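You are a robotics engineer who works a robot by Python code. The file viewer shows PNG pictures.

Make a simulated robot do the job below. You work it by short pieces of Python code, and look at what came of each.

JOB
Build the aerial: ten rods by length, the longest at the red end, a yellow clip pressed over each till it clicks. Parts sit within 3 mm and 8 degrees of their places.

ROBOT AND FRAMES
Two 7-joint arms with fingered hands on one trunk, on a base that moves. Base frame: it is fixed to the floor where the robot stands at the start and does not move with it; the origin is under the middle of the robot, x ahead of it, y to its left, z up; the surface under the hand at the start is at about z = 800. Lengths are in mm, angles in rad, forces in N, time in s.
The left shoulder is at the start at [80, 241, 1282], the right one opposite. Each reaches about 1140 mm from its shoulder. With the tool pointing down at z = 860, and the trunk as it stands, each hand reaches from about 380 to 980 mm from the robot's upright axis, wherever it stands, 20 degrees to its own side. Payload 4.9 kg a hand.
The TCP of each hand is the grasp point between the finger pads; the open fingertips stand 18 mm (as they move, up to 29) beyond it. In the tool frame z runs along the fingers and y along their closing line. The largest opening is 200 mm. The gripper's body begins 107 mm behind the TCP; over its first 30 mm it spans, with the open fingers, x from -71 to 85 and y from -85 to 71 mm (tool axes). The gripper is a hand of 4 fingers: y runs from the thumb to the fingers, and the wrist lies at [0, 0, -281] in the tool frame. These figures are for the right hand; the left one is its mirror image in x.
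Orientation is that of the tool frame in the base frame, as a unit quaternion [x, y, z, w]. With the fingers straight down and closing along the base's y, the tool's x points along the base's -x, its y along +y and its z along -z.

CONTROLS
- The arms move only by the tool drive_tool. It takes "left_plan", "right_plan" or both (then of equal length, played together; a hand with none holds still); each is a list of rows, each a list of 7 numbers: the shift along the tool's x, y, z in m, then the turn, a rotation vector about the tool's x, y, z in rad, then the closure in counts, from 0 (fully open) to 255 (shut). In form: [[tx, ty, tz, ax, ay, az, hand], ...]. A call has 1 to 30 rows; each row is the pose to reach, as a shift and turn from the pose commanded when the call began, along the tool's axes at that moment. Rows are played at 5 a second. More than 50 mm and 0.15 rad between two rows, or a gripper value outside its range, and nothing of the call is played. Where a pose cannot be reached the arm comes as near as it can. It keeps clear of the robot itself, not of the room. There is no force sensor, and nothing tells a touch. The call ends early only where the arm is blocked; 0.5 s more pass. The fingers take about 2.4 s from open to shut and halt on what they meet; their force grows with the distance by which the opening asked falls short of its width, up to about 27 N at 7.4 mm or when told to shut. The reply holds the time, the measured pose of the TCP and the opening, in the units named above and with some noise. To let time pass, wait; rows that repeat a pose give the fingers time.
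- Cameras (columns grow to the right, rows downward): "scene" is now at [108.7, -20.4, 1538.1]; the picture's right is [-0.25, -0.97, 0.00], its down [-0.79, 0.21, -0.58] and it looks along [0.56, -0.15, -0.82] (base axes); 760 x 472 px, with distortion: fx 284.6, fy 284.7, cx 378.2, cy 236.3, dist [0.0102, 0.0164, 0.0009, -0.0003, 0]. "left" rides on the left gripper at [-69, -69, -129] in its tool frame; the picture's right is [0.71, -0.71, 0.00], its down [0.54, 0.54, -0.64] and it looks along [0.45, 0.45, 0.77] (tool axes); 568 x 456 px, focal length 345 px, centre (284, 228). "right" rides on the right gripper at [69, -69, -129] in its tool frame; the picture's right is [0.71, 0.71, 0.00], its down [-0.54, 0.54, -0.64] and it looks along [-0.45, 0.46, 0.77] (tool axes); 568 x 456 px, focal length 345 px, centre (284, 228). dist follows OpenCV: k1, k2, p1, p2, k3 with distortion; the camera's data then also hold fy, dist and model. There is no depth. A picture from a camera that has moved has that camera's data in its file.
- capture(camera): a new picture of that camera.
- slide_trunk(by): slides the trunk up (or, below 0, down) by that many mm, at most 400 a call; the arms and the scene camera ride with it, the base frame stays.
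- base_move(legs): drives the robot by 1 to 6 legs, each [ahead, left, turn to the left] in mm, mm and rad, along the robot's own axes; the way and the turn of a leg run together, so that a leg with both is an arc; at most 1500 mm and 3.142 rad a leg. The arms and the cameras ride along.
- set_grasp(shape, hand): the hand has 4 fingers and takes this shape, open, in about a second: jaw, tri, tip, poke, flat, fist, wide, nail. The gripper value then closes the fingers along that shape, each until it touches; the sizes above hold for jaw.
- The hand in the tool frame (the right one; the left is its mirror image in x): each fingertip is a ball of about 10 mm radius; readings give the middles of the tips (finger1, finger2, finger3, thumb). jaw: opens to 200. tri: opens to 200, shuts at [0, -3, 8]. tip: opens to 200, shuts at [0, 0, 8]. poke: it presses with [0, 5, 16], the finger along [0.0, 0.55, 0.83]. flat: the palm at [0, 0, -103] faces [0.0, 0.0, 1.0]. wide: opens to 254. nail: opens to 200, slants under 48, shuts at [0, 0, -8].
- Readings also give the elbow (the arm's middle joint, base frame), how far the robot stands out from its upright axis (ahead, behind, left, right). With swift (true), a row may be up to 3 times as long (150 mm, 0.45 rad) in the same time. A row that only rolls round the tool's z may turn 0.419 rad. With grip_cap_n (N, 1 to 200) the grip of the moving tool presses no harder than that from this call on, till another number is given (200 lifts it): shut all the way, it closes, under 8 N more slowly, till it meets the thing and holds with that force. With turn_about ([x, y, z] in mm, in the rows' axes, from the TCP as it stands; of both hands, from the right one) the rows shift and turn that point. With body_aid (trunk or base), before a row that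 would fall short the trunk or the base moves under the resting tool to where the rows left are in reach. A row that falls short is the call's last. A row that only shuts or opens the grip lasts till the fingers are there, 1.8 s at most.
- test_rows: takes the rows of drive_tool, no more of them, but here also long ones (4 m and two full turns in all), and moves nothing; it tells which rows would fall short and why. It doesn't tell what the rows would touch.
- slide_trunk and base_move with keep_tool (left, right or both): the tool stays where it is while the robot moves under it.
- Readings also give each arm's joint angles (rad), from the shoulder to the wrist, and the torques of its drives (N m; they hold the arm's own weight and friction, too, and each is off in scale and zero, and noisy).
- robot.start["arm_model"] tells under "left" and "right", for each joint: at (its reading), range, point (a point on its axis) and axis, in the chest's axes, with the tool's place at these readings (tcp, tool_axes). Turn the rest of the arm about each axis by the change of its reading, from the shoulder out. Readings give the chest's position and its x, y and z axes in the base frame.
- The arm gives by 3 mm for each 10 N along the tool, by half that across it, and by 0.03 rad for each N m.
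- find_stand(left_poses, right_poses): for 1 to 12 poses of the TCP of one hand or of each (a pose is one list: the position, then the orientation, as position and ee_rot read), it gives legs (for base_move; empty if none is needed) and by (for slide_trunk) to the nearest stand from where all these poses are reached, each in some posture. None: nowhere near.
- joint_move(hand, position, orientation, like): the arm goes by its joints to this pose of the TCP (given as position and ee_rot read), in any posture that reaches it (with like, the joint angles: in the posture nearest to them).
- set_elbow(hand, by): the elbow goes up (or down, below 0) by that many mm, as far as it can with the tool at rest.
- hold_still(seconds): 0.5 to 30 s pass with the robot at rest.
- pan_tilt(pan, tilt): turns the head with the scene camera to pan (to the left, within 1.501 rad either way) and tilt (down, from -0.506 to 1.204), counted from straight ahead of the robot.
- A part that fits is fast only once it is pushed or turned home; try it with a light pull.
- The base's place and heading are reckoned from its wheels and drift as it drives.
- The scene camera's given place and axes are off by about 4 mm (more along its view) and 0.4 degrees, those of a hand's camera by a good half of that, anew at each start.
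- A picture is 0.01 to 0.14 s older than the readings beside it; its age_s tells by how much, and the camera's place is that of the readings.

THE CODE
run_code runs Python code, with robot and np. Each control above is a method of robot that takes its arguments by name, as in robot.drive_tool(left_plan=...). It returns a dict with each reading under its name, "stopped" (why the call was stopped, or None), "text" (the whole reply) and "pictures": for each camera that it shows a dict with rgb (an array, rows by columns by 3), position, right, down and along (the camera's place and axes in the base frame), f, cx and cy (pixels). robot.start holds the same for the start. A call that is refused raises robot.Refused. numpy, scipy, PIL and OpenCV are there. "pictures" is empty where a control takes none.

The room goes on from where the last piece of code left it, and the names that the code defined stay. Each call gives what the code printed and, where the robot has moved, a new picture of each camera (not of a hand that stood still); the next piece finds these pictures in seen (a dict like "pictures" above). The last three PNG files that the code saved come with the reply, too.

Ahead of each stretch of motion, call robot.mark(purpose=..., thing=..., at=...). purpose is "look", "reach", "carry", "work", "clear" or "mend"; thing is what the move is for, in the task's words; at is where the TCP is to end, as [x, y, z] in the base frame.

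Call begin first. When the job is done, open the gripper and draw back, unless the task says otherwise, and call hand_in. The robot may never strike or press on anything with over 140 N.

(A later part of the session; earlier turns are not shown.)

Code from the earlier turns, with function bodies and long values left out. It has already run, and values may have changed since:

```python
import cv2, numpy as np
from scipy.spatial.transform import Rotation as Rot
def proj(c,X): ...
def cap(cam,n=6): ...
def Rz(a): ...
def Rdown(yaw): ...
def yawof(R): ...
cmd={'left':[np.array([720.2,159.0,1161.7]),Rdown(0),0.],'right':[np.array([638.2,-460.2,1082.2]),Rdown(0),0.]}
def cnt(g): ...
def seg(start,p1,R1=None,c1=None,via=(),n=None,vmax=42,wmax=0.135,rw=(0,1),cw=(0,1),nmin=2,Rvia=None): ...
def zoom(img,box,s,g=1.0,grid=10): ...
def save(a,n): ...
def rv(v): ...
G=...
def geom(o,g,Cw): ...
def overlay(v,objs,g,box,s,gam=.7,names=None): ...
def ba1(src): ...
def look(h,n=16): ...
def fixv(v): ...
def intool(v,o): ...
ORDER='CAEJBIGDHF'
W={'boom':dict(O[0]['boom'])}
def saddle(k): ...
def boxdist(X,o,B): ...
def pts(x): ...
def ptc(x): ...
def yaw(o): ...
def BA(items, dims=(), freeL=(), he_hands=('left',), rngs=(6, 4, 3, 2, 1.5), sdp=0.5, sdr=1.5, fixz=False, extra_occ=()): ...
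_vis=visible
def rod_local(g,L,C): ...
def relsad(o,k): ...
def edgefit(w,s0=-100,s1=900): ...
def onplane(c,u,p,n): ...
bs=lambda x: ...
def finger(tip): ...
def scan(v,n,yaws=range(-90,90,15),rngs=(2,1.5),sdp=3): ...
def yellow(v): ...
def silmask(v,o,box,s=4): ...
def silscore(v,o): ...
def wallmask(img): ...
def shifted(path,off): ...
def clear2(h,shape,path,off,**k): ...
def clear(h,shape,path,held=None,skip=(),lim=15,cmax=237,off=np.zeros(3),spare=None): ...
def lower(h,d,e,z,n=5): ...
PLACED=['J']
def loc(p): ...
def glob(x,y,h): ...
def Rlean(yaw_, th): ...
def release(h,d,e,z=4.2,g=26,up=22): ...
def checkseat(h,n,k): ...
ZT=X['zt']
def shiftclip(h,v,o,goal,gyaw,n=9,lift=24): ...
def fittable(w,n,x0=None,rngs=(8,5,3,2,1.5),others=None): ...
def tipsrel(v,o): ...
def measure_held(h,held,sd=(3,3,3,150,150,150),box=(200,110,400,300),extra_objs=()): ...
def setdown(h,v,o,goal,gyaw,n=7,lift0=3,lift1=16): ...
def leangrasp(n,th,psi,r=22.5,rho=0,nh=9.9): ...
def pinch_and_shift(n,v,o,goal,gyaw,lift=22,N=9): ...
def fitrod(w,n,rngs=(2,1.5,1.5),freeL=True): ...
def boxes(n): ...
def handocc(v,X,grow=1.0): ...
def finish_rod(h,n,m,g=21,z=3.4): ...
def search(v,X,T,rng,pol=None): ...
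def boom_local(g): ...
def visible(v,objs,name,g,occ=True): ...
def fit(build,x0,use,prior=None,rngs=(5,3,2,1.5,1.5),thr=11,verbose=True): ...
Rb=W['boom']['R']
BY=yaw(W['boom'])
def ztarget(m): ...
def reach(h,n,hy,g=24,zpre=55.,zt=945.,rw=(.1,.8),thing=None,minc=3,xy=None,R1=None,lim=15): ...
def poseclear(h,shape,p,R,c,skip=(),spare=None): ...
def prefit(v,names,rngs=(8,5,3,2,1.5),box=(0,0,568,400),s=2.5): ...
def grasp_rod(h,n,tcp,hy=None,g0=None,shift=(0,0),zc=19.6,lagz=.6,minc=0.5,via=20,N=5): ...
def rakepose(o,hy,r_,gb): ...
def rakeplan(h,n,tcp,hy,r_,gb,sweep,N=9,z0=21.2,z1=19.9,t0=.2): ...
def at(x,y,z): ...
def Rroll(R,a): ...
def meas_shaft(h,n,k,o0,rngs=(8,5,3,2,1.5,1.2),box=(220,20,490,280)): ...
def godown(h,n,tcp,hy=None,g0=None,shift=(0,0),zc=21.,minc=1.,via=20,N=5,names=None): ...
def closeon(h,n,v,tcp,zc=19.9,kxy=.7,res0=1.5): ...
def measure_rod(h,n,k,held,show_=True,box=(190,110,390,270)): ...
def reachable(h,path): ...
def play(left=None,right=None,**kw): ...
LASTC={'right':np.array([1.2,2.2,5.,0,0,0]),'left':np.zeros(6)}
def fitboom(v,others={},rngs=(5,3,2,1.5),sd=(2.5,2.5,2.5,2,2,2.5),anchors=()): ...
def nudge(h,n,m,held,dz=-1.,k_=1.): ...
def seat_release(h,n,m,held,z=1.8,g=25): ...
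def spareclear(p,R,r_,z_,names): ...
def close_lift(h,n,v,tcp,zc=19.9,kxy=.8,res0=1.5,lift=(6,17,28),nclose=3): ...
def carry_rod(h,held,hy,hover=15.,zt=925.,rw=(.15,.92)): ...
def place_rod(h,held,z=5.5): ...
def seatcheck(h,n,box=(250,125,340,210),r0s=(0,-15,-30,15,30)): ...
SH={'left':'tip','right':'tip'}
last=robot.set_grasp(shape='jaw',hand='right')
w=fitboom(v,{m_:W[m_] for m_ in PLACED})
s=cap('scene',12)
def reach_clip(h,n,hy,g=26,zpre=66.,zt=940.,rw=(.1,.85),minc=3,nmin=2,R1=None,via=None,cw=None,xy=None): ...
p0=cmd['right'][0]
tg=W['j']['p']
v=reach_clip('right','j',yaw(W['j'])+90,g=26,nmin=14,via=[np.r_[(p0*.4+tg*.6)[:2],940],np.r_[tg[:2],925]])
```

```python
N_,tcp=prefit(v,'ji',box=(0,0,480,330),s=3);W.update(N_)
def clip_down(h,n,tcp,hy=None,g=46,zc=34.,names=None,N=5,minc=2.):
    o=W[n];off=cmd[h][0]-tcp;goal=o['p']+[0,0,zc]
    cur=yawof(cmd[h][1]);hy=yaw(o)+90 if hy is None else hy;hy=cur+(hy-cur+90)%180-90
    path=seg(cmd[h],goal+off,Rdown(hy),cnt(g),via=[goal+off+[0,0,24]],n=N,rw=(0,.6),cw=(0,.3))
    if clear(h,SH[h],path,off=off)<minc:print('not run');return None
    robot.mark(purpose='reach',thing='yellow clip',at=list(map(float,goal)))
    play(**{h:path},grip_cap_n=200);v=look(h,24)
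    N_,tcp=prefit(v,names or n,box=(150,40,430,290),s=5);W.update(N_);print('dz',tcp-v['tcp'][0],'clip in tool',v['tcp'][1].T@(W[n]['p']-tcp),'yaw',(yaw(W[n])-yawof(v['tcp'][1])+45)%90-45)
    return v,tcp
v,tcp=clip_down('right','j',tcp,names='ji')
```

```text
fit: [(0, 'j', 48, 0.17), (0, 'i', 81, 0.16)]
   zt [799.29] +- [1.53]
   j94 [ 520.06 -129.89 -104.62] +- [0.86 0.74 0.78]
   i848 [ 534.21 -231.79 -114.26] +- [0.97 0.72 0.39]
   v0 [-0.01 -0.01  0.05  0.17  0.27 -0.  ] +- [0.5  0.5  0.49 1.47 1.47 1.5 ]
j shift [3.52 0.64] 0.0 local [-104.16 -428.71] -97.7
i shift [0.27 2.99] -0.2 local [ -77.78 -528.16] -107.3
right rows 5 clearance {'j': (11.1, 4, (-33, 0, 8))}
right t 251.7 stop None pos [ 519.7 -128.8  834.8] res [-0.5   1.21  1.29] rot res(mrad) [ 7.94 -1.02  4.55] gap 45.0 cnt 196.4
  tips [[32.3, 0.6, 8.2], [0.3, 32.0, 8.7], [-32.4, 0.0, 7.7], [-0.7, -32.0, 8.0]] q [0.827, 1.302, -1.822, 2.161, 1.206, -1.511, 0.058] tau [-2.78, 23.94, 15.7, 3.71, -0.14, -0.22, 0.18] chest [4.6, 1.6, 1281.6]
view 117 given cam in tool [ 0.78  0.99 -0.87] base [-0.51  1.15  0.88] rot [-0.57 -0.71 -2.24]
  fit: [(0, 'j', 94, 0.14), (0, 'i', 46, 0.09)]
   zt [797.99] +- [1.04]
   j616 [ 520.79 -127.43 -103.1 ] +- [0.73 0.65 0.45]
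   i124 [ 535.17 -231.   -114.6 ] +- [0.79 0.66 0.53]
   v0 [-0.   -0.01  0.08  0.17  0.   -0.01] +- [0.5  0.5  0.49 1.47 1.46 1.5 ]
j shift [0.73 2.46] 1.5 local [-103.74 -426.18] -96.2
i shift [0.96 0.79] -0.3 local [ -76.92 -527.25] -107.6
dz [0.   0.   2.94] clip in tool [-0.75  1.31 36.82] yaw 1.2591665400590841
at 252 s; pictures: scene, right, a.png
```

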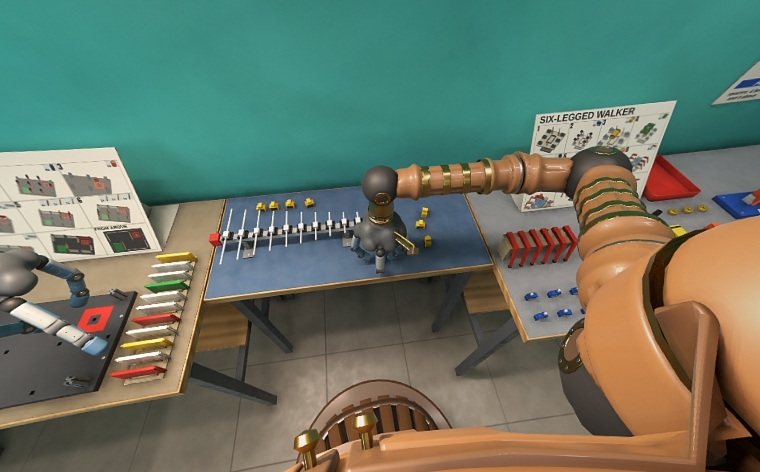

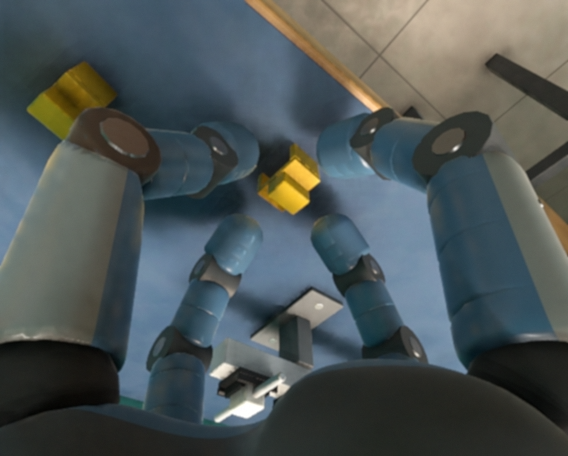

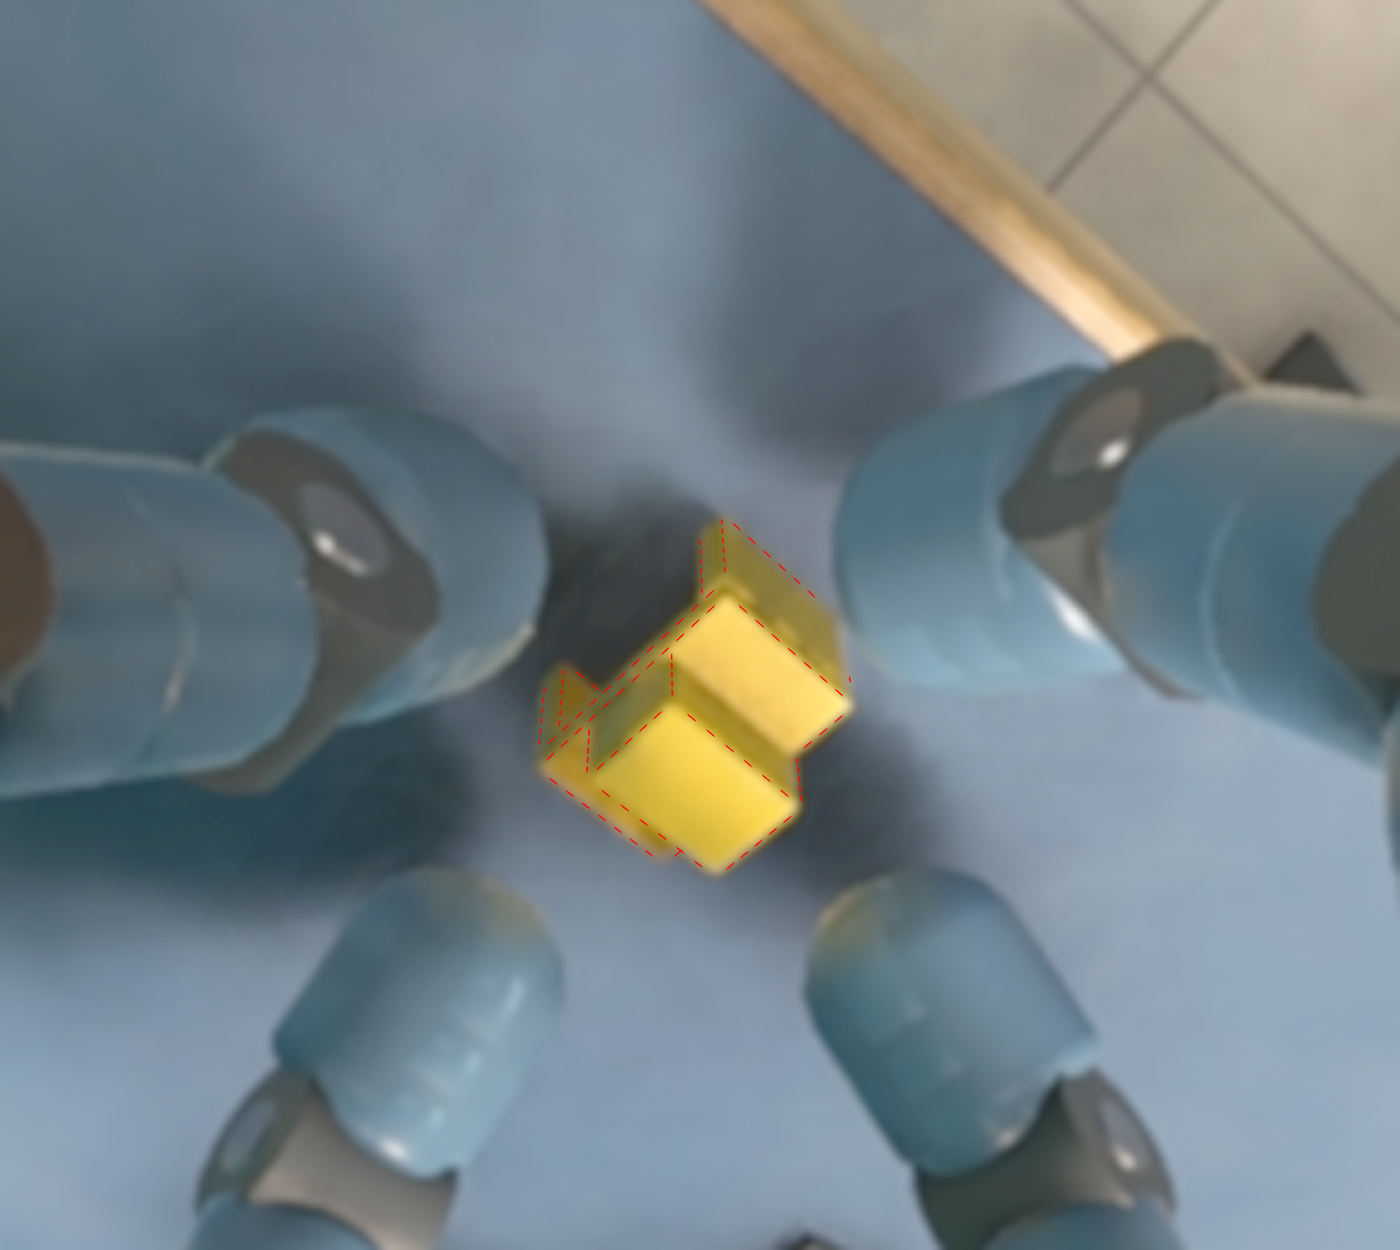

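```python
import inspect
print(G)
print(v.keys(), v['tips'], tcp, v['tcp'])
save(overlay(v,{'j':W['j']},G,(100,0,480,330),3),'a.png')
```

```text
{'pitch': np.float64(42.0368817344827), 'sx': np.float64(12.353422595545098), 'sy': np.float64(14.000136441085662), 'tb': np.float64(3.205022368945106), 'hr': np.float64(4.893622003951534), 'wr': 1.8, 'cy0': 7.5, 'cy1': 10.6, 'cx': 9.2, 'hc': 5.8, 'bw': np.float64(8.94114878455586), 'bh': np.float64(17.664992761167287), 'redy': np.float64(23.15902447993519), 'reds': np.float64(12.240410543107746), 'redz': np.float64(-11.641925805926498), 'hx': np.float64(8.730948550480537), 'hy': np.float64(7.069208293107705), 'hh': 13.8, 'rr': np.float64(2.3841638931148017), 'rz': 7.0, 'kx': np.float64(9.053456044084518), 'ky': np.float64(13.841409425498234), 'kt': 3.0, 'kh': np.float64(17.226838582688604), 'nx': np.float64(8.811455875405914), 'ny': 6.0, 'nh': np.float64(26.9804191513746), 'lt': np.float64(3.1873749693135456), 'hv': 6.0, 'redy1': np.float64(48.534902046873924), 'redtop': np.float64(4.330217652473985), 'redbot': np.float64(-25.00302172772818)}
dict_keys(['rgb', 'f', 'cx', 'cy', 'hand', 'tips', 'tcp', 'given', 't', 'F', 'position', 'right', 'down', 'along']) [[32.3, 0.6, 8.2], [0.3, 32.0, 8.7], [-32.4, 0.0, 7.7], [-0.7, -32.0, 8.0]] [ 519.7  -128.8   837.74] (array([ 519.7, -128.8,  834.8]), array([[-0.97,  0.25,  0.  ],
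       [ 0.25,  0.97,  0.01],
       [ 0.  ,  0.01, -1.  ]]))
at 252 s; pictures: a.png
```

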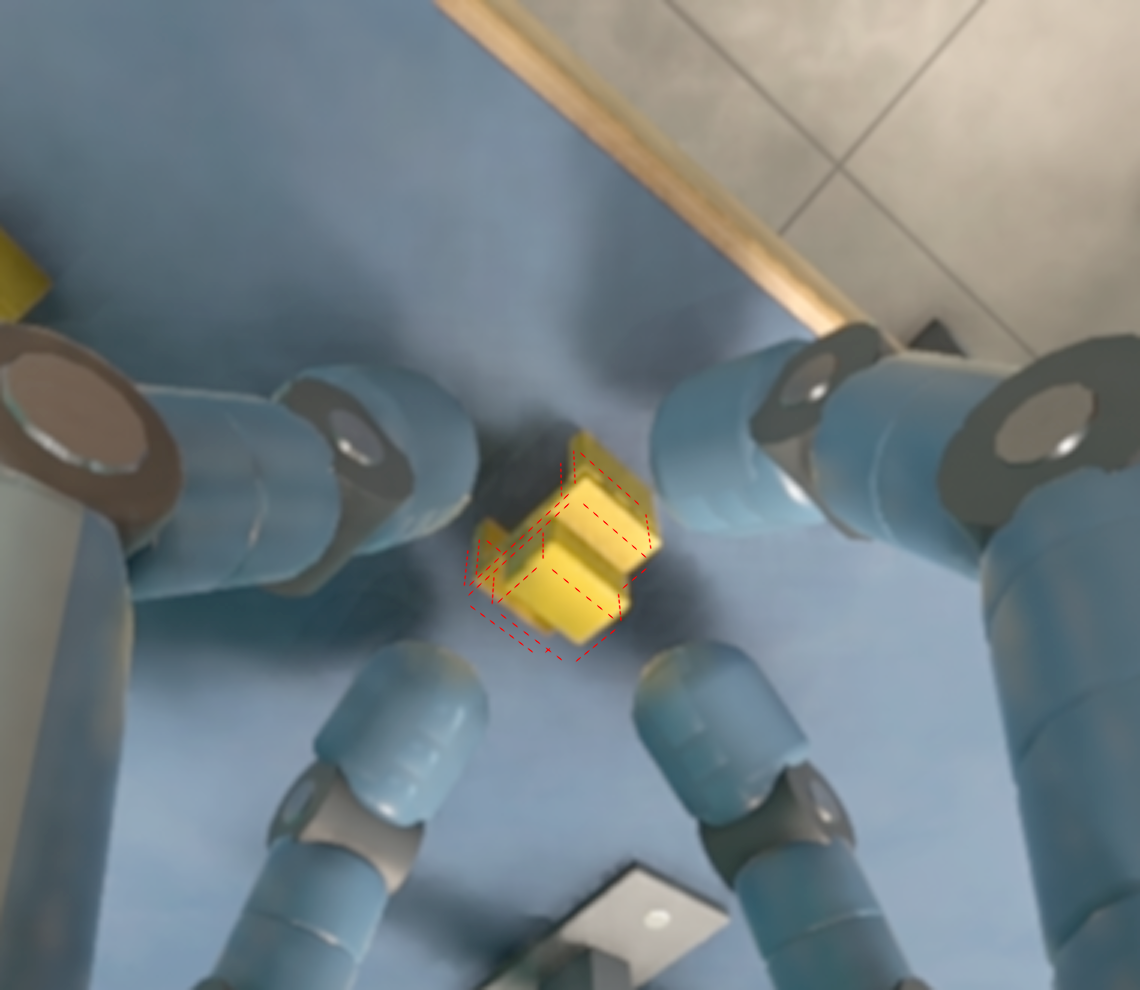

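```python
h='right';n='j'
p0,R0_,c0_=cmd[h]
s=R0_@np.array([-.45,.2,3.3])
R1=Rz(1.26)@R0_
robot.mark(purpose='reach',thing='yellow clip',at=list(map(float,p0+s)))
r=play(right=[[p0+s*.7,R1,cnt(38)],[p0+s,R1,cnt(30)],[p0+s,R1,cnt(26)]],grip_cap_n=200)
v=look(h,24)
save(zoom(v['rgb'],(150,40,430,290),4,.7),'a.png')
```

```text
right t 253.3 stop None pos [ 521.9 -129.5  831.5] res [1.21 0.43 1.29] rot res(mrad) [ 5.96 -0.7  -1.32] gap 27.8 cnt 221.8
  tips [[17.4, -0.5, 5.5], [0.0, 17.1, 4.6], [-16.5, 0.1, 3.6], [-0.3, -18.0, 5.9]] q [0.826, 1.3, -1.827, 2.155, 1.203, -1.506, 0.04] tau [-3.22, 23.57, 15.51, 3.64, 0.01, -0.25, 0.14] chest [4.5, 1.7, 1281.7]
view 118 given cam in tool [ 1.98  0.29 -1.16] base [-1.86  0.74  1.17] rot [ 1.11  0.89 -0.59]
at 253 s; pictures: scene, right, a.png
```

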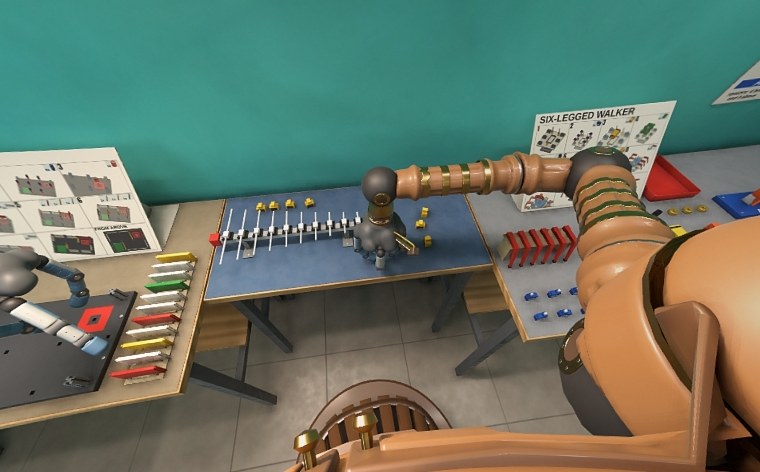

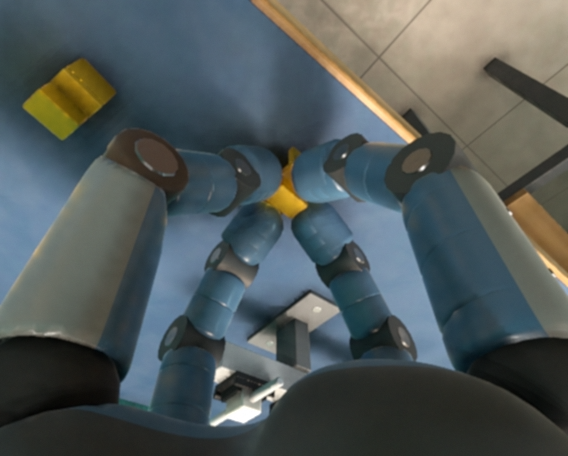

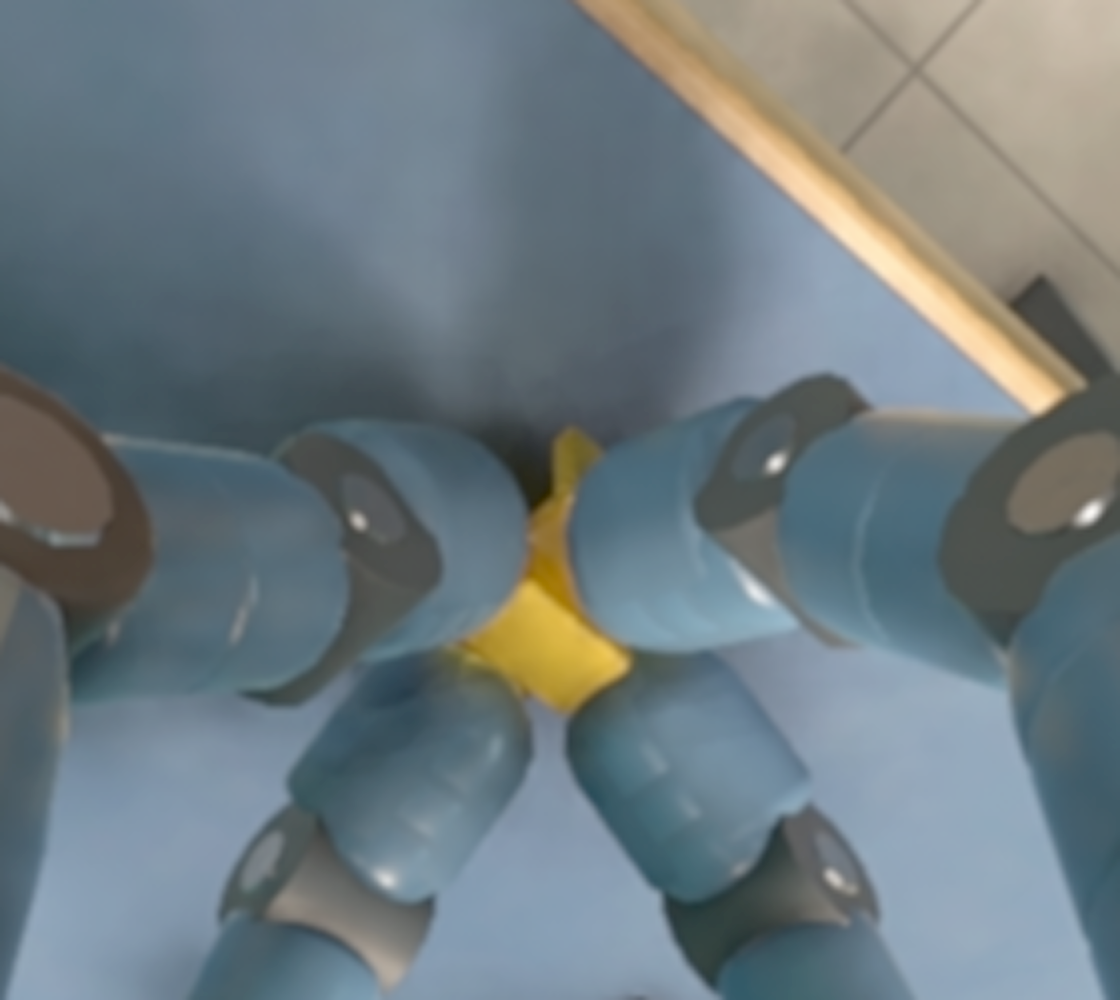

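```python
N_,tcp=prefit(v,'ji',box=(150,40,430,290),s=4)
o=N_['j']
print('dz',tcp-v['tcp'][0],'clip in tool',v['tcp'][1].T@(o['p']-tcp),'yaw',(yaw(o)-yawof(v['tcp'][1])+45)%90-45)
def tips4(tcp,R,tips,o):
    for t in tips:
        X_=tcp+R@t;print('  tip on part',o['R'].T@(X_-o['p']),boxdist(X_[None],o,geom(o,G,tcp)[1])-10)
tips4(tcp,v['tcp'][1],v['tips'],o)
```

```text
fit: [(0, 'j', 15, 0.14), (0, 'i', 74, 0.14)]
   zt [798.17] +- [1.38]
   j40 [ 523.65 -131.57 -111.44] +- [0.94 1.04 2.9 ]
   i646 [ 536.21 -231.59 -114.66] +- [0.99 0.72 0.34]
   v0 [-0.01  0.01  0.08  0.07  0.11  0.02] +- [0.5  0.5  0.49 1.47 1.48 1.5 ]
j shift [ 2.86 -4.15] -8.3 local [-100.39 -429.95] -104.5
i shift [ 1.04 -0.59] -0.1 local [ -75.82 -527.71] -107.7
dz [0.   0.   2.76] clip in tool [-2.21 -1.81 33.32] yaw -7.996478237415346
  tip on part [  1.59 -19.56  27.84] [2.06]
  tip on part [-18.25  -4.77  28.84] [-0.38]
  tip on part [-3.71 13.93 29.72] [-1.61]
  tip on part [16.46  0.4  27.33] [-2.35]
at 253 s; pictures: a.png
```

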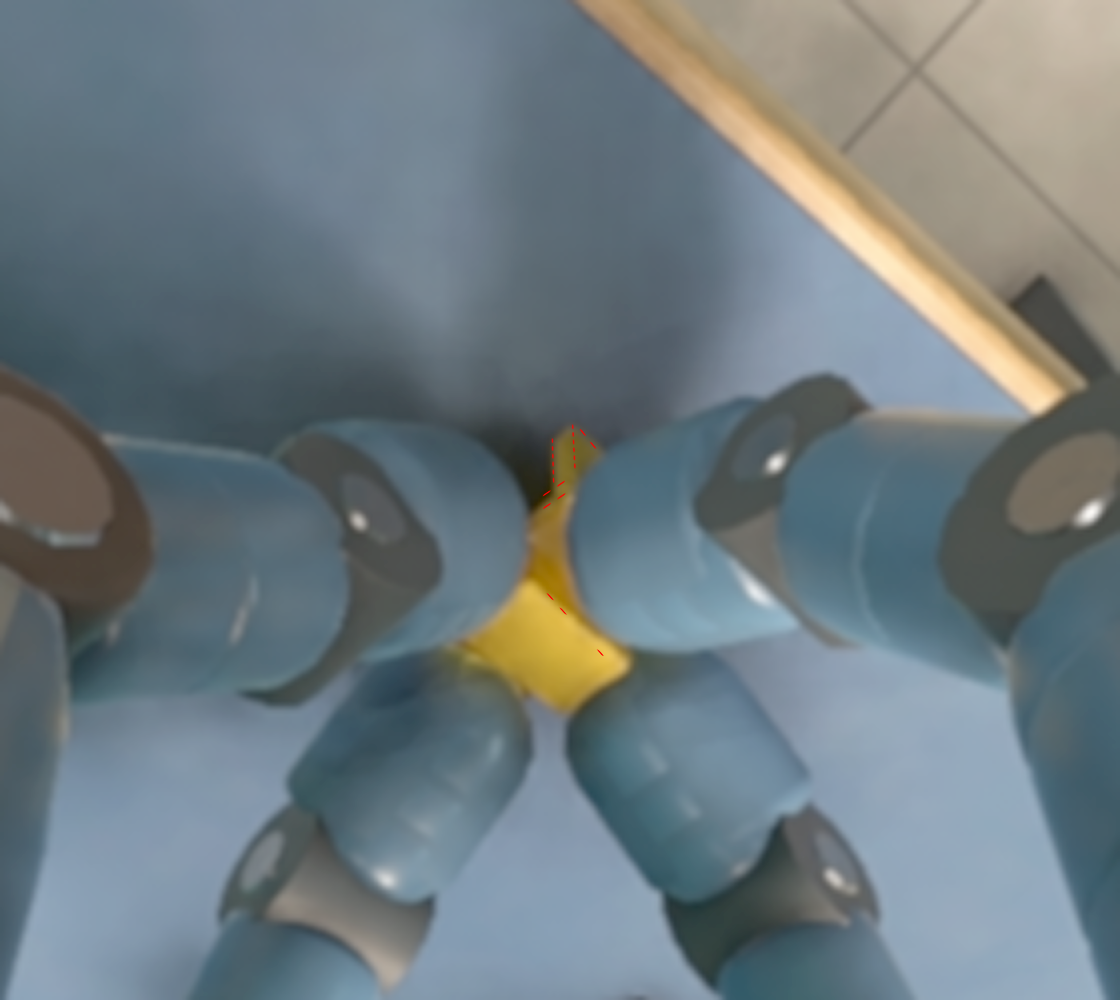

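```python
def wire(v,o,box,s,im=None,col=(255,0,0),gam=.7):
    im=zoom(v['rgb'],box,s,gam).copy() if im is None else im
    ok,X,T,sil=_vis(v,{'o':o},'o',G,False)
    for a,b in zip(proj(v,X[ok]-T[ok]*.5),proj(v,X[ok]+T[ok]*.5)):
        f=lambda u:tuple(int(round(z*16)) for z in (u-box[:2]+.5)*s-.5)
        cv2.line(im,f(a),f(b),col,1,cv2.LINE_AA,4)
    return im
w=fixv(v);dz=2.76
o=dict(W['j'],p=W['j']['p']-[0,0,dz])
save(wire(w,o,(240,130,330,240),9),'a.png')
print(intool(v,o))
```

```text
(array([ 1.54,  1.56, 33.34]), array([[-0.01, -1.  ,  0.  ],
       [-1.  ,  0.01,  0.01],
       [-0.01, -0.  , -1.  ]]))
at 253 s; pictures: a.png
```

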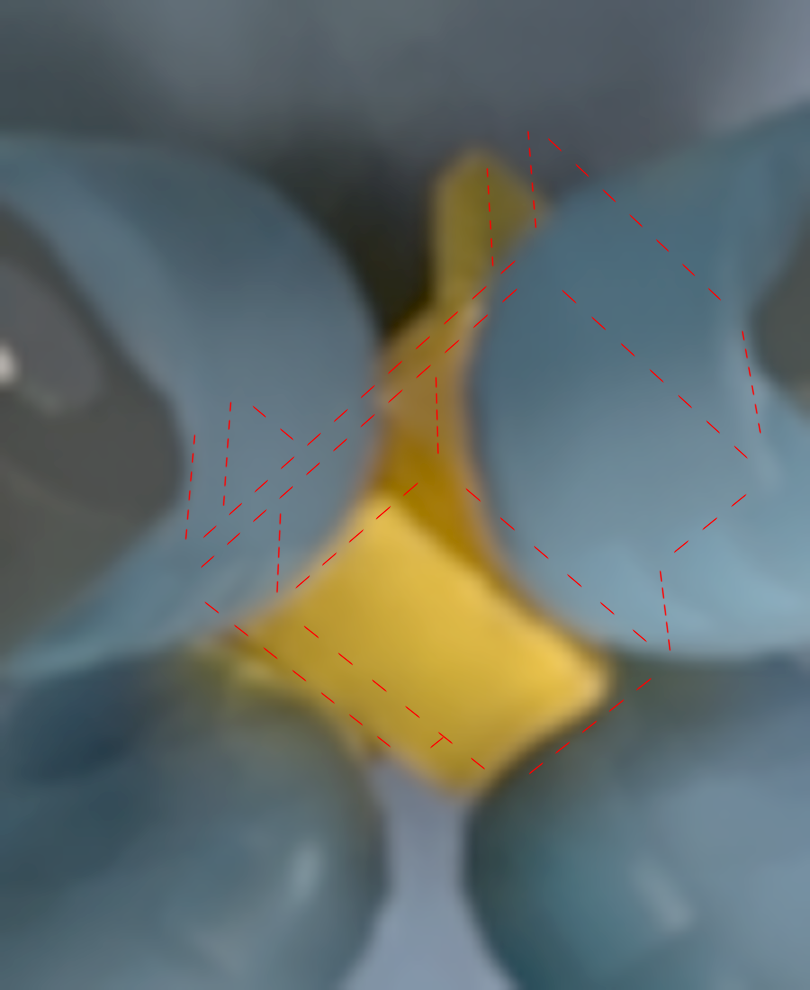

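```python
_handocc0=handocc
OCCG=[1.0]
def handocc(v,X,grow=None): return _handocc0(v,X,OCCG[0] if grow is None else grow)
def clip_samples(o):
    # dense samples of clip edges
    g=G;kx,ky,kh,kt,lt=g['kx'],g['ky'],g['kh'],g['kt'],g['lt']
    return None
def clipobj(tcp,R,p_t,R_t): return dict(kind='clip',p=tcp+R@p_t,R=R@R_t)
RT0=np.array([[0,-1,0],[-1,0,0],[0,0,-1.]])   # clip axes in tool, depth along tool y
def fitclip(v,p_t,R_t,sd=(1.5,1.5,.7,30,30,60),grow=-2.,starts=None,box=(240,130,330,240),s=8,name='a.png',rngs=(3,2,1.5,1.5)):
    w=fixv(v);p,R=v['tcp'];OCCG[0]=grow;res=[]
    def mko(x):return clipobj(p,R,p_t+x[:3],rv(x[3:]/1e3)@R_t)
    try:
        for d in starts or [(0,0),(1.2,0),(-1.2,0),(0,1.2),(0,-1.2)]:
            x=fit(lambda x:([w],[{'o':mko(x)}],G),np.r_[d,0,0,0,0].astype(float),[(0,'o')],lambda x:x/np.array(sd),rngs=rngs,verbose=False);res.append((fit.n,round(fit.q,2),x,fit.sd))
        res.sort(key=lambda t:-t[0]*(1-min(t[1],.6)));n_,q_,x,sd_=res[0]
        print('  clip fit',n_,q_,'in tool',p_t+x[:3],'rot(deg, tool)',np.degrees(Rot.from_matrix(rv(x[3:]/1e3)@R_t@RT0.T).as_rotvec()),'sd',sd_,'others',[(a,b,np.round(np.abs(c-x)[:3].max(),1)) for a,b,c,_ in res[1:]])
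        im=overlay(w,{'o':mko(x)},G,box,s);save(im,name)
    finally:OCCG[0]=1.0
    return p_t+x[:3],rv(x[3:]/1e3)@R_t
pt,Rt_=fitclip(v,np.array([-.8,1.2,33.3]),RT0)
```

```text
clip fit 39 0.15 in tool [-1.22  1.18 33.33] rot(deg, tool) [ 0.43  0.89 -3.13] sd [ 0.42  0.65  0.66 19.78 13.37 22.8 ] others [(38, 0.15, np.float64(0.9)), (37, 0.14, np.float64(1.0)), (37, 0.15, np.float64(1.0)), (22, 0.14, np.float64(0.5))]
at 253 s; pictures: a.png
```

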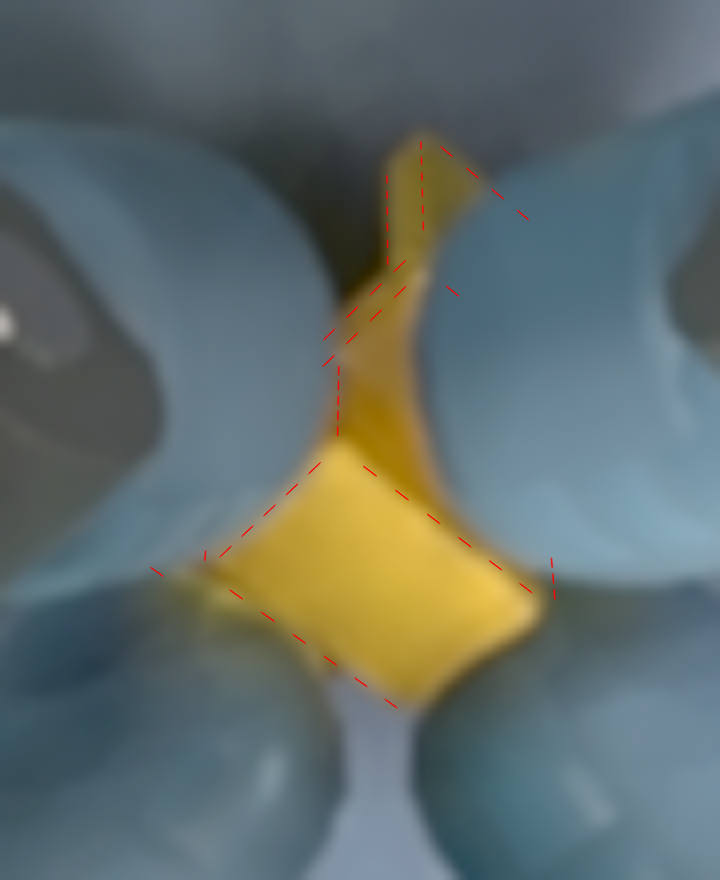

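```python
r=robot.capture(camera='right')
print(r['text'][:1500])
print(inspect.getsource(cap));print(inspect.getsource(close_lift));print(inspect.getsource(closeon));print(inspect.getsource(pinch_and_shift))
```

```text
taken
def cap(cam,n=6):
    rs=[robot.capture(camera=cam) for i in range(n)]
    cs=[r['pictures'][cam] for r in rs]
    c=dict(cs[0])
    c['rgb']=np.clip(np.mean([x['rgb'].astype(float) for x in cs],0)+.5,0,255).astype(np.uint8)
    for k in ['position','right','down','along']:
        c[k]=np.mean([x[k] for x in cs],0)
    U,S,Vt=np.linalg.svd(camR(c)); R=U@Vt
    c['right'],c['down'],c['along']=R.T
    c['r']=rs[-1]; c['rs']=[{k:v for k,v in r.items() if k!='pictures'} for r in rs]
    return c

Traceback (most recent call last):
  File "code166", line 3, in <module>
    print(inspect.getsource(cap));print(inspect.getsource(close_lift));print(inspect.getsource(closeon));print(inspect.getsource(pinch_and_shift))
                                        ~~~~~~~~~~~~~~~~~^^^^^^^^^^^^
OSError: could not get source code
at 253 s; pictures: none, as the robot has not moved
```

```python
p0,R0_,c0_=cmd[h]
robot.mark(purpose='carry',thing='yellow clip',at=list(map(float,p0+[0,0,8])))
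r=play(right=[[p0+[0,0,-1],R0_,cnt(14)]],grip_cap_n=14)
v=look(h,24)
pt,Rt_=fitclip(v,pt,RT0)
```

```text
right t 254.0 stop None pos [ 521.9 -129.4  831.7] res [1.21 0.53 2.49] rot res(mrad) [ 5.96 -0.7  -3.3 ] gap 25.5 cnt 237.1
  tips [[17.4, -0.5, 5.5], [0.3, 17.0, 5.1], [-17.3, 0.5, 4.9], [0.1, -17.4, 4.0]] q [0.826, 1.3, -1.827, 2.155, 1.203, -1.506, 0.04] tau [-3.17, 22.58, 13.59, 3.14, 0.1, -0.34, -0.02] chest [4.3, 1.7, 1281.7]
view 119 given cam in tool [ 2.04  0.11 -1.16] base [-1.96  0.58  1.16] rot [1.   0.09 1.4 ]
  clip fit 32 0.19 in tool [-1.55  0.09 33.59] rot(deg, tool) [1.14 0.51 0.72] sd [ 0.43  0.51  0.66 20.91 14.29 20.41] others [(33, 0.23, np.float64(0.3)), (32, 0.21, np.float64(0.0)), (29, 0.16, np.float64(0.8)), (32, 0.25, np.float64(0.1))]
at 254 s; pictures: scene, a.png
```

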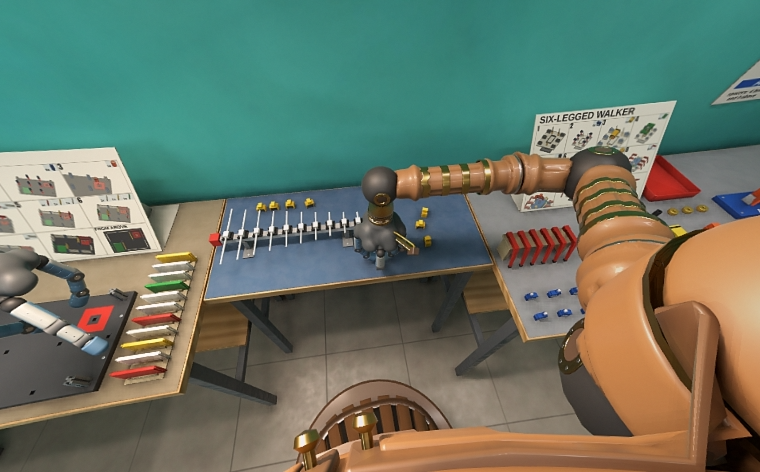

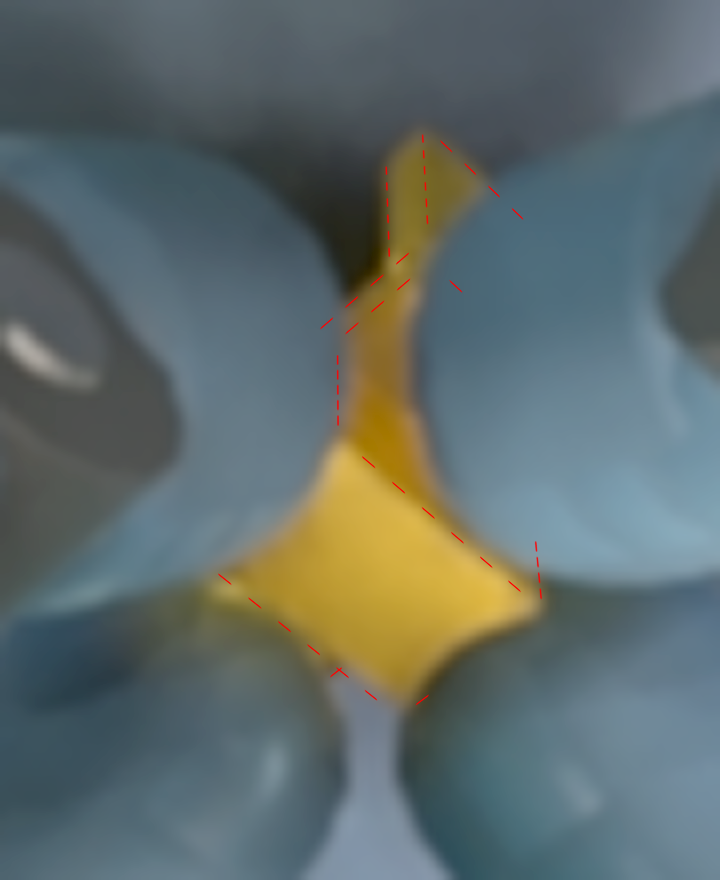

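```python
p0,R0_,c0_=cmd[h]
robot.mark(purpose='carry',thing='yellow clip',at=list(map(float,p0+[0,0,24])))
r=play(right=[[p0+[0,0,5],R0_,c0_],[p0+[0,0,13],R0_,c0_],[p0+[0,0,22],R0_,c0_]])
v=look(h,24)
pt,Rt_=fitclip(v,pt,RT0,sd=(1.5,1.5,1.5,40,40,60))
```

```text
right t 255.0 stop None pos [ 519.5 -130.7  852.6] res [-1.19 -0.77  1.39] rot res(mrad) [ 5.96 -0.7  -3.3 ] gap 25.6 cnt 237.1
  tips [[17.4, -0.5, 5.5], [0.3, 17.0, 5.1], [-17.3, 0.5, 4.9], [0.1, -17.4, 4.0]] q [0.826, 1.319, -1.791, 2.176, 1.237, -1.531, 0.047] tau [-3.69, 24.02, 15.74, 3.08, 0.11, -0.38, 0.06] chest [4.5, 1.7, 1281.6]
view 120 given cam in tool [-0.04 -0.01 -1.36] base [ 0.04 -0.02  1.36] rot [1.15 0.56 1.39]
  clip fit 32 0.2 in tool [-1.65  0.15 34.01] rot(deg, tool) [1.92 0.61 0.57] sd [ 0.53  0.7   1.18 22.5  13.89 20.2 ] others [(30, 0.19, np.float64(0.1)), (30, 0.19, np.float64(0.2)), (28, 0.18, np.float64(0.2)), (28, 0.18, np.float64(0.2))]
at 255 s; pictures: scene, right, a.png
```

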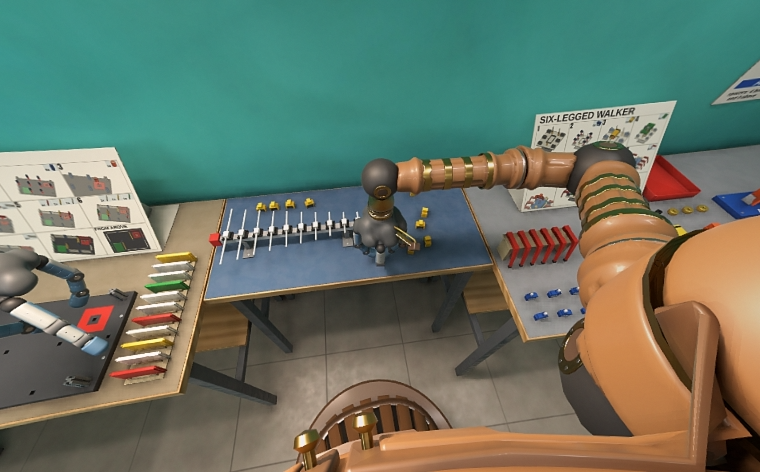

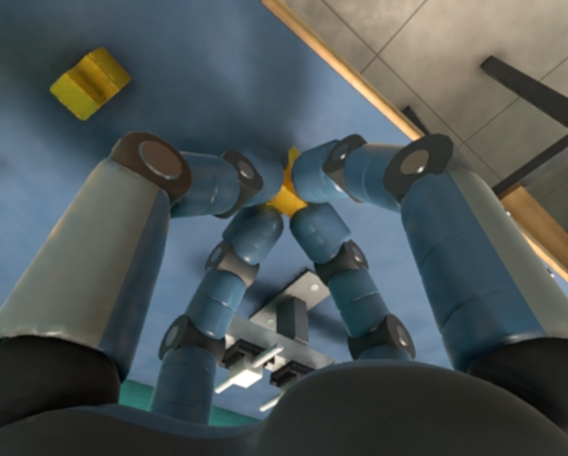

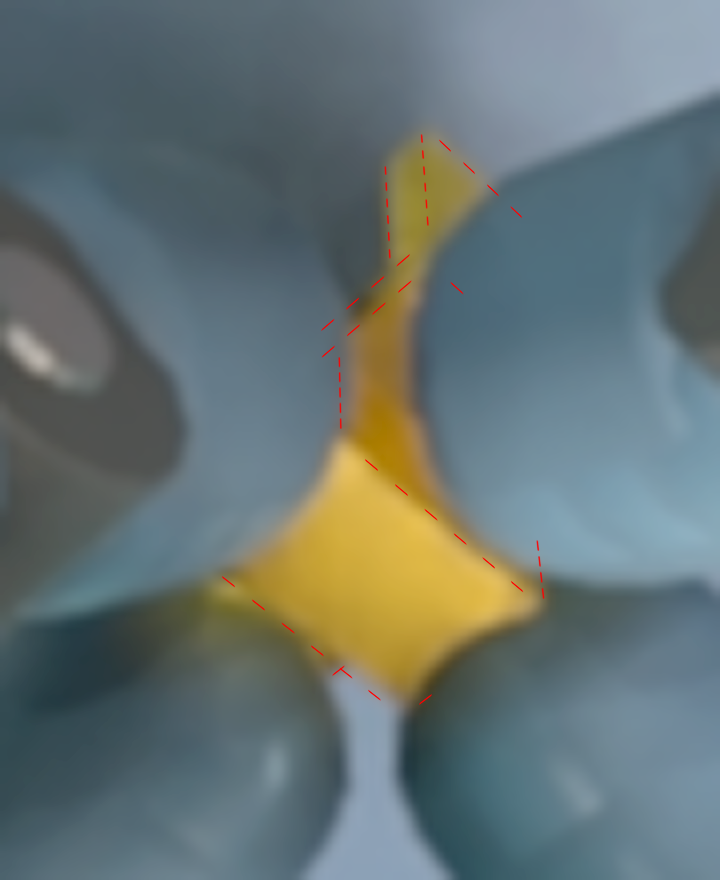

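```python
def carry_clip(h,n,k,pt,Rt_,hy,corr,zh=20.,zt=None,via=None,rw=(.05,.85),minc=3,nmin=2):
    p0,R0_,c=cmd[h]
    R1=Rdown(hy);dy=(BY-yawof(R1@Rt_)+90)%180-90 if False else 0
    e=Rot.from_matrix(Rb.T@R1@Rt_).as_euler('ZYX',degrees=True)[0];e=(e+90)%180-90
    R1=Rz(-e)@R1
    tgt=saddle(k)+[0,0,zh]-R1@pt-corr;dv=(tgt-p0)*[1,1,0];zt=zt or tgt[2]+25
    if via is None:via=[np.r_[p0[:2],zt-10],np.r_[(p0+dv*.25)[:2],zt+8],np.r_[(tgt-dv*.15)[:2],zt+4],np.r_[tgt[:2],zt-8]]
    path=seg(cmd[h],tgt,R1,c,via=via,rw=rw,vmax=40,wmax=.135,nmin=nmin)
    if clear(h,SH[h],path,held=(n,pt,Rt_),off=-np.array(corr))<minc:print('not run');return None
    robot.mark(purpose='carry',thing='yellow clip',at=list(map(float,saddle(k)+[0,0,33.5])))
    play(**{h:path});return look(h,24)
print(yawof(cmd[h][1]),Rb,LASTC,PLACED)
pt=np.array([-1.4,.6,33.6]);Rt_=RT0.copy()
v=carry_clip(h,'j',10,pt,Rt_,BY-90,np.array([0,0,4.3]))
```

```text
-13.3642493347961 [[ 0.99  0.12  0.  ]
 [-0.12  0.99 -0.  ]
 [-0.    0.    1.  ]] {'right': array([-3.17, -0.52,  5.33,  0.48, -0.65,  2.  ]), 'left': array([0., 0., 0., 0., 0., 0.])} ['J', 'A', 'E', 'C', 'B', 'I', 'G', 'F', 'D', 'H']
right rows 17 clearance {'F': (7.6, 16, (-13, -6, 31)), 'boom': (13.8, 16, (10, 7, 31))}
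right t 258.5 stop None pos [629.3 -90.9 917.5] res [0.17 0.12 1.49] rot res(mrad) [0.17 2.82 5.31] gap 25.6 cnt 237.2
  tips [[17.4, -0.5, 5.5], [0.3, 17.0, 5.1], [-17.3, 0.5, 4.9], [0.1, -17.4, 4.0]] q [0.644, 1.29, -1.527, 1.892, 1.314, -1.695, 1.344] tau [-1.89, 26.44, 17.26, 2.54, -0.14, -0.09, 0.12] chest [4.0, 1.6, 1279.8]
view 121 given cam in tool [ 0.93 -0.63  0.68] base [-0.52  1.   -0.68] rot [-0.15 -2.63 -0.47]
at 259 s; pictures: scene, right
```

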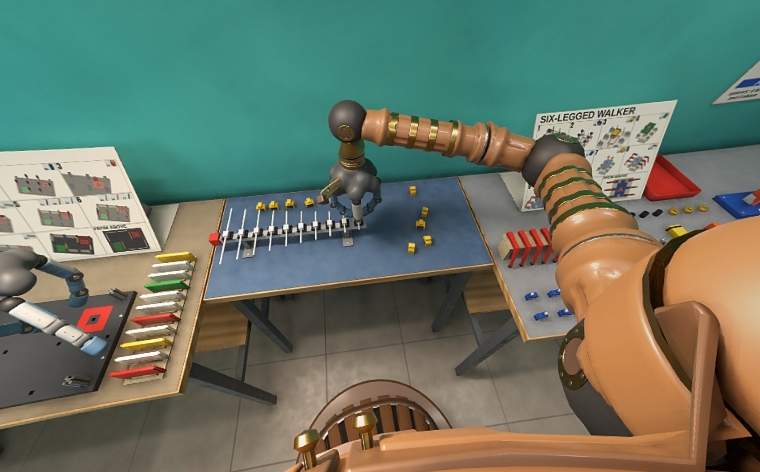

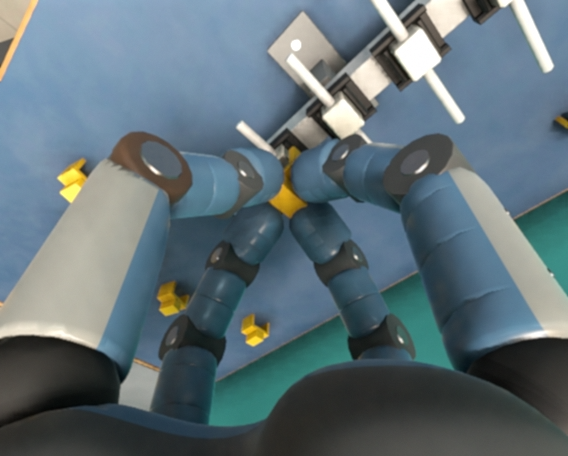

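```python
def rodsd(): return {n:W[n] for n in ORDER}
def measure_clip(h,v,k,pt,Rt_,box=(170,10,440,240),s=4,sd=(1.2,1.2,.7,25,25,50),anch=()):
    w=fitboom(v,others=dict(rodsd(),**{n:W[n] for n in CLIPPED.values()}),anchors=anch)
    pt2,Rt2=fitclip(v,pt,Rt_,sd=sd,name='b.png')
    o=clipobj(*w['tcp'],pt2,Rt2);d,e=relsad(o,k);print('clip rel saddle',d,e)
    o1=clipobj(*w['tcp'],pt,Rt_);d1,e1=relsad(o1,k);print('by the prior grip',d1,e1)
    OCCG[0]=-1
    save(overlay(w,dict(rodsd(),boom=W['boom'],o=o),G,box,s),'a.png');OCCG[0]=1.
    return w,pt2,Rt2,d,e
CLIPPED={}
w,pt2,Rt2,d,e=measure_clip(h,v,10,pt,Rt_)
```

```text
boom fit 85 0.1 correction [-1.02  2.79  3.44  0.02 -0.81  0.74] others [(74, np.float64(0.6)), (74, np.float64(0.6)), (59, np.float64(2.9)), (59, np.float64(2.9)), (32, np.float64(3.3))]
  clip fit 32 0.13 in tool [-1.23  0.57 33.7 ] rot(deg, tool) [1.2  0.77 0.51] sd [ 0.39  0.52  0.64 18.34 12.47 20.51] others [(32, 0.14, np.float64(0.0)), (32, 0.15, np.float64(0.5)), (32, 0.18, np.float64(0.4)), (33, 0.21, np.float64(0.2))]
clip rel saddle [-1.29  2.95 20.52] [-0.16 -1.32 -0.76]
by the prior grip [-1.25  2.78 20.63] [ 0.35 -0.12  0.  ]
at 259 s; pictures: b.png, a.png
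```

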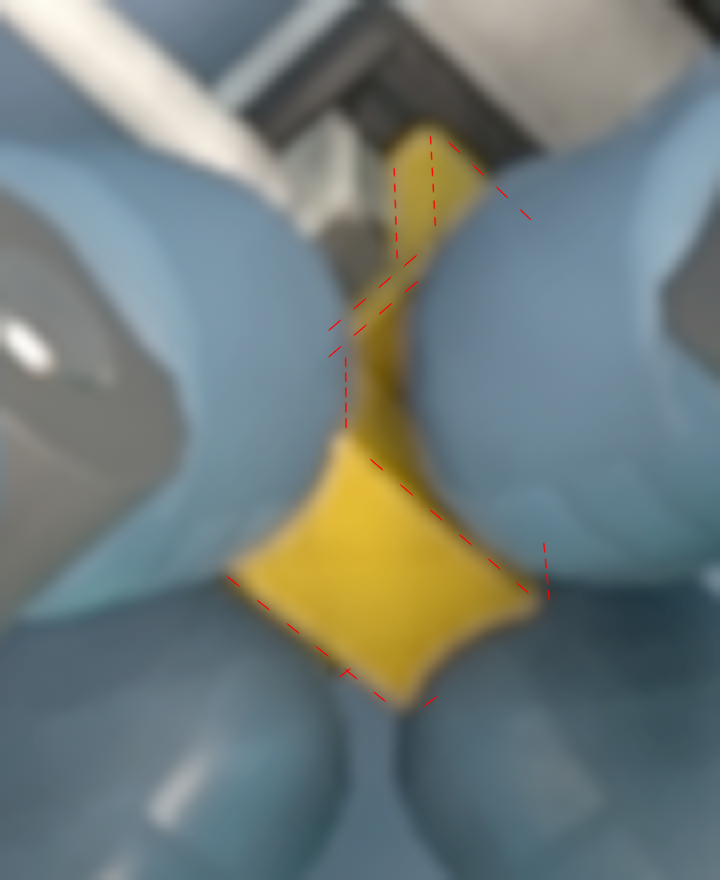

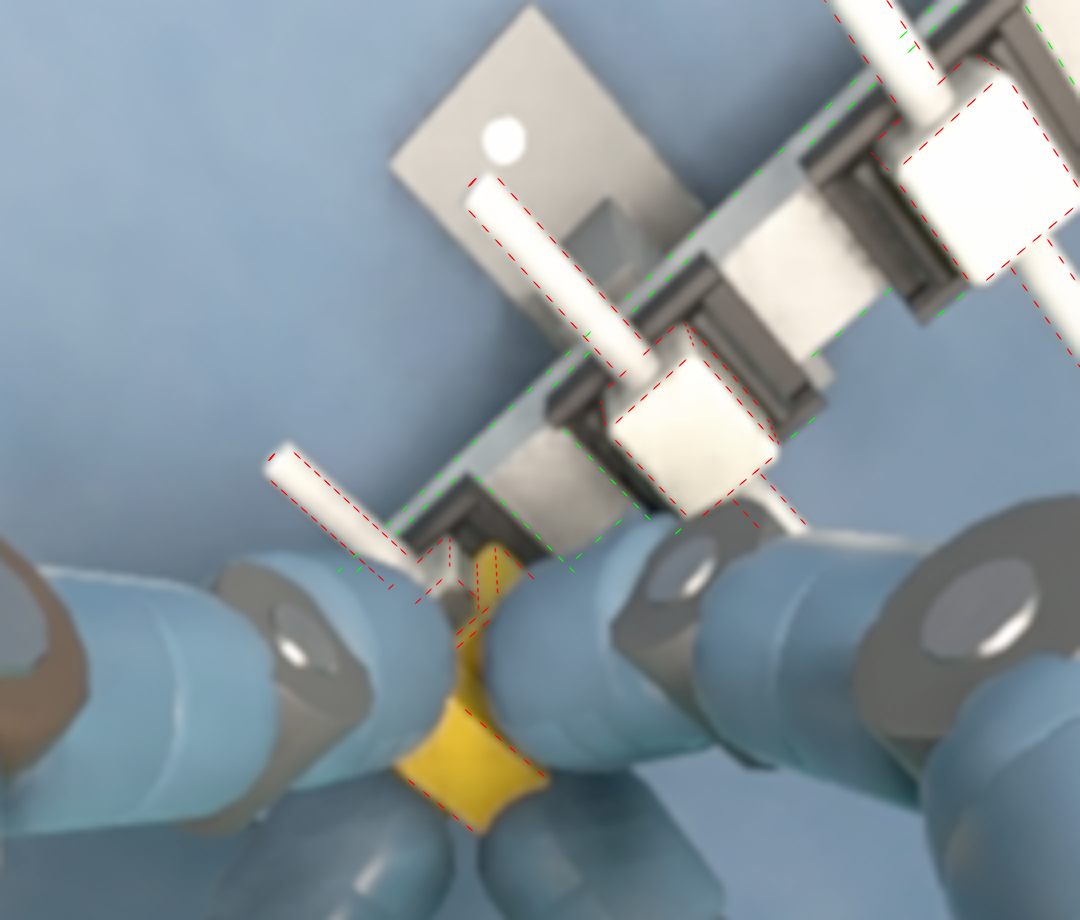

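```python
pt=np.array([-1.35,.55,33.65])
robot.mark(purpose='carry',thing='yellow clip',at=list(map(float,saddle(10)+[0,0,33.6+8])))
play(right=lower(h,np.array([-1.27,2.85,20.55]),[0.1,0,0],8.,n=4))
v=look(h,24)
w,pt2,Rt2,d,e=measure_clip(h,v,10,pt,Rt_)
```

```text
right t 259.6 stop None pos [630.1 -93.6 904.3] res [0.06 0.4  0.84] rot res(mrad) [1.5  1.32 7.06] gap 25.6 cnt 237.2
  tips [[17.4, -0.5, 5.5], [0.3, 17.0, 5.1], [-17.3, 0.5, 4.9], [0.1, -17.4, 4.0]] q [0.651, 1.274, -1.541, 1.888, 1.293, -1.684, 1.332] tau [-3.16, 27.7, 17.19, 2.59, -0.06, -0.15, 0.13] chest [4.0, 1.7, 1279.8]
view 122 given cam in tool [ 0.66 -1.01 -2.1 ] base [-0.92  0.77  2.11] rot [ 1.23 -1.14 -1.5 ]
  boom fit 79 0.1 correction [-1.06  2.45  4.39 -0.19 -0.56  1.13] others [(79, np.float64(0.0)), (79, np.float64(0.0)), (69, np.float64(0.3)), (51, np.float64(2.3)), (24, np.float64(4.7))]
  clip fit 29 0.11 in tool [-1.22 -0.   33.74] rot(deg, tool) [-0.84  0.97  0.67] sd [ 0.39  0.52  0.64 19.63 12.42 19.66] others [(29, 0.14, np.float64(0.0)), (28, 0.17, np.float64(0.9)), (27, 0.16, np.float64(0.1)), (29, 0.22, np.float64(0.6))]
clip rel saddle [-0.7   0.08  8.24] [-0.31  0.78 -1.05]
by the prior grip [-0.14 -0.05  8.33] [ 0.37 -0.05 -0.07]
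at 260 s; pictures: scene, right, b.png, a.png
```

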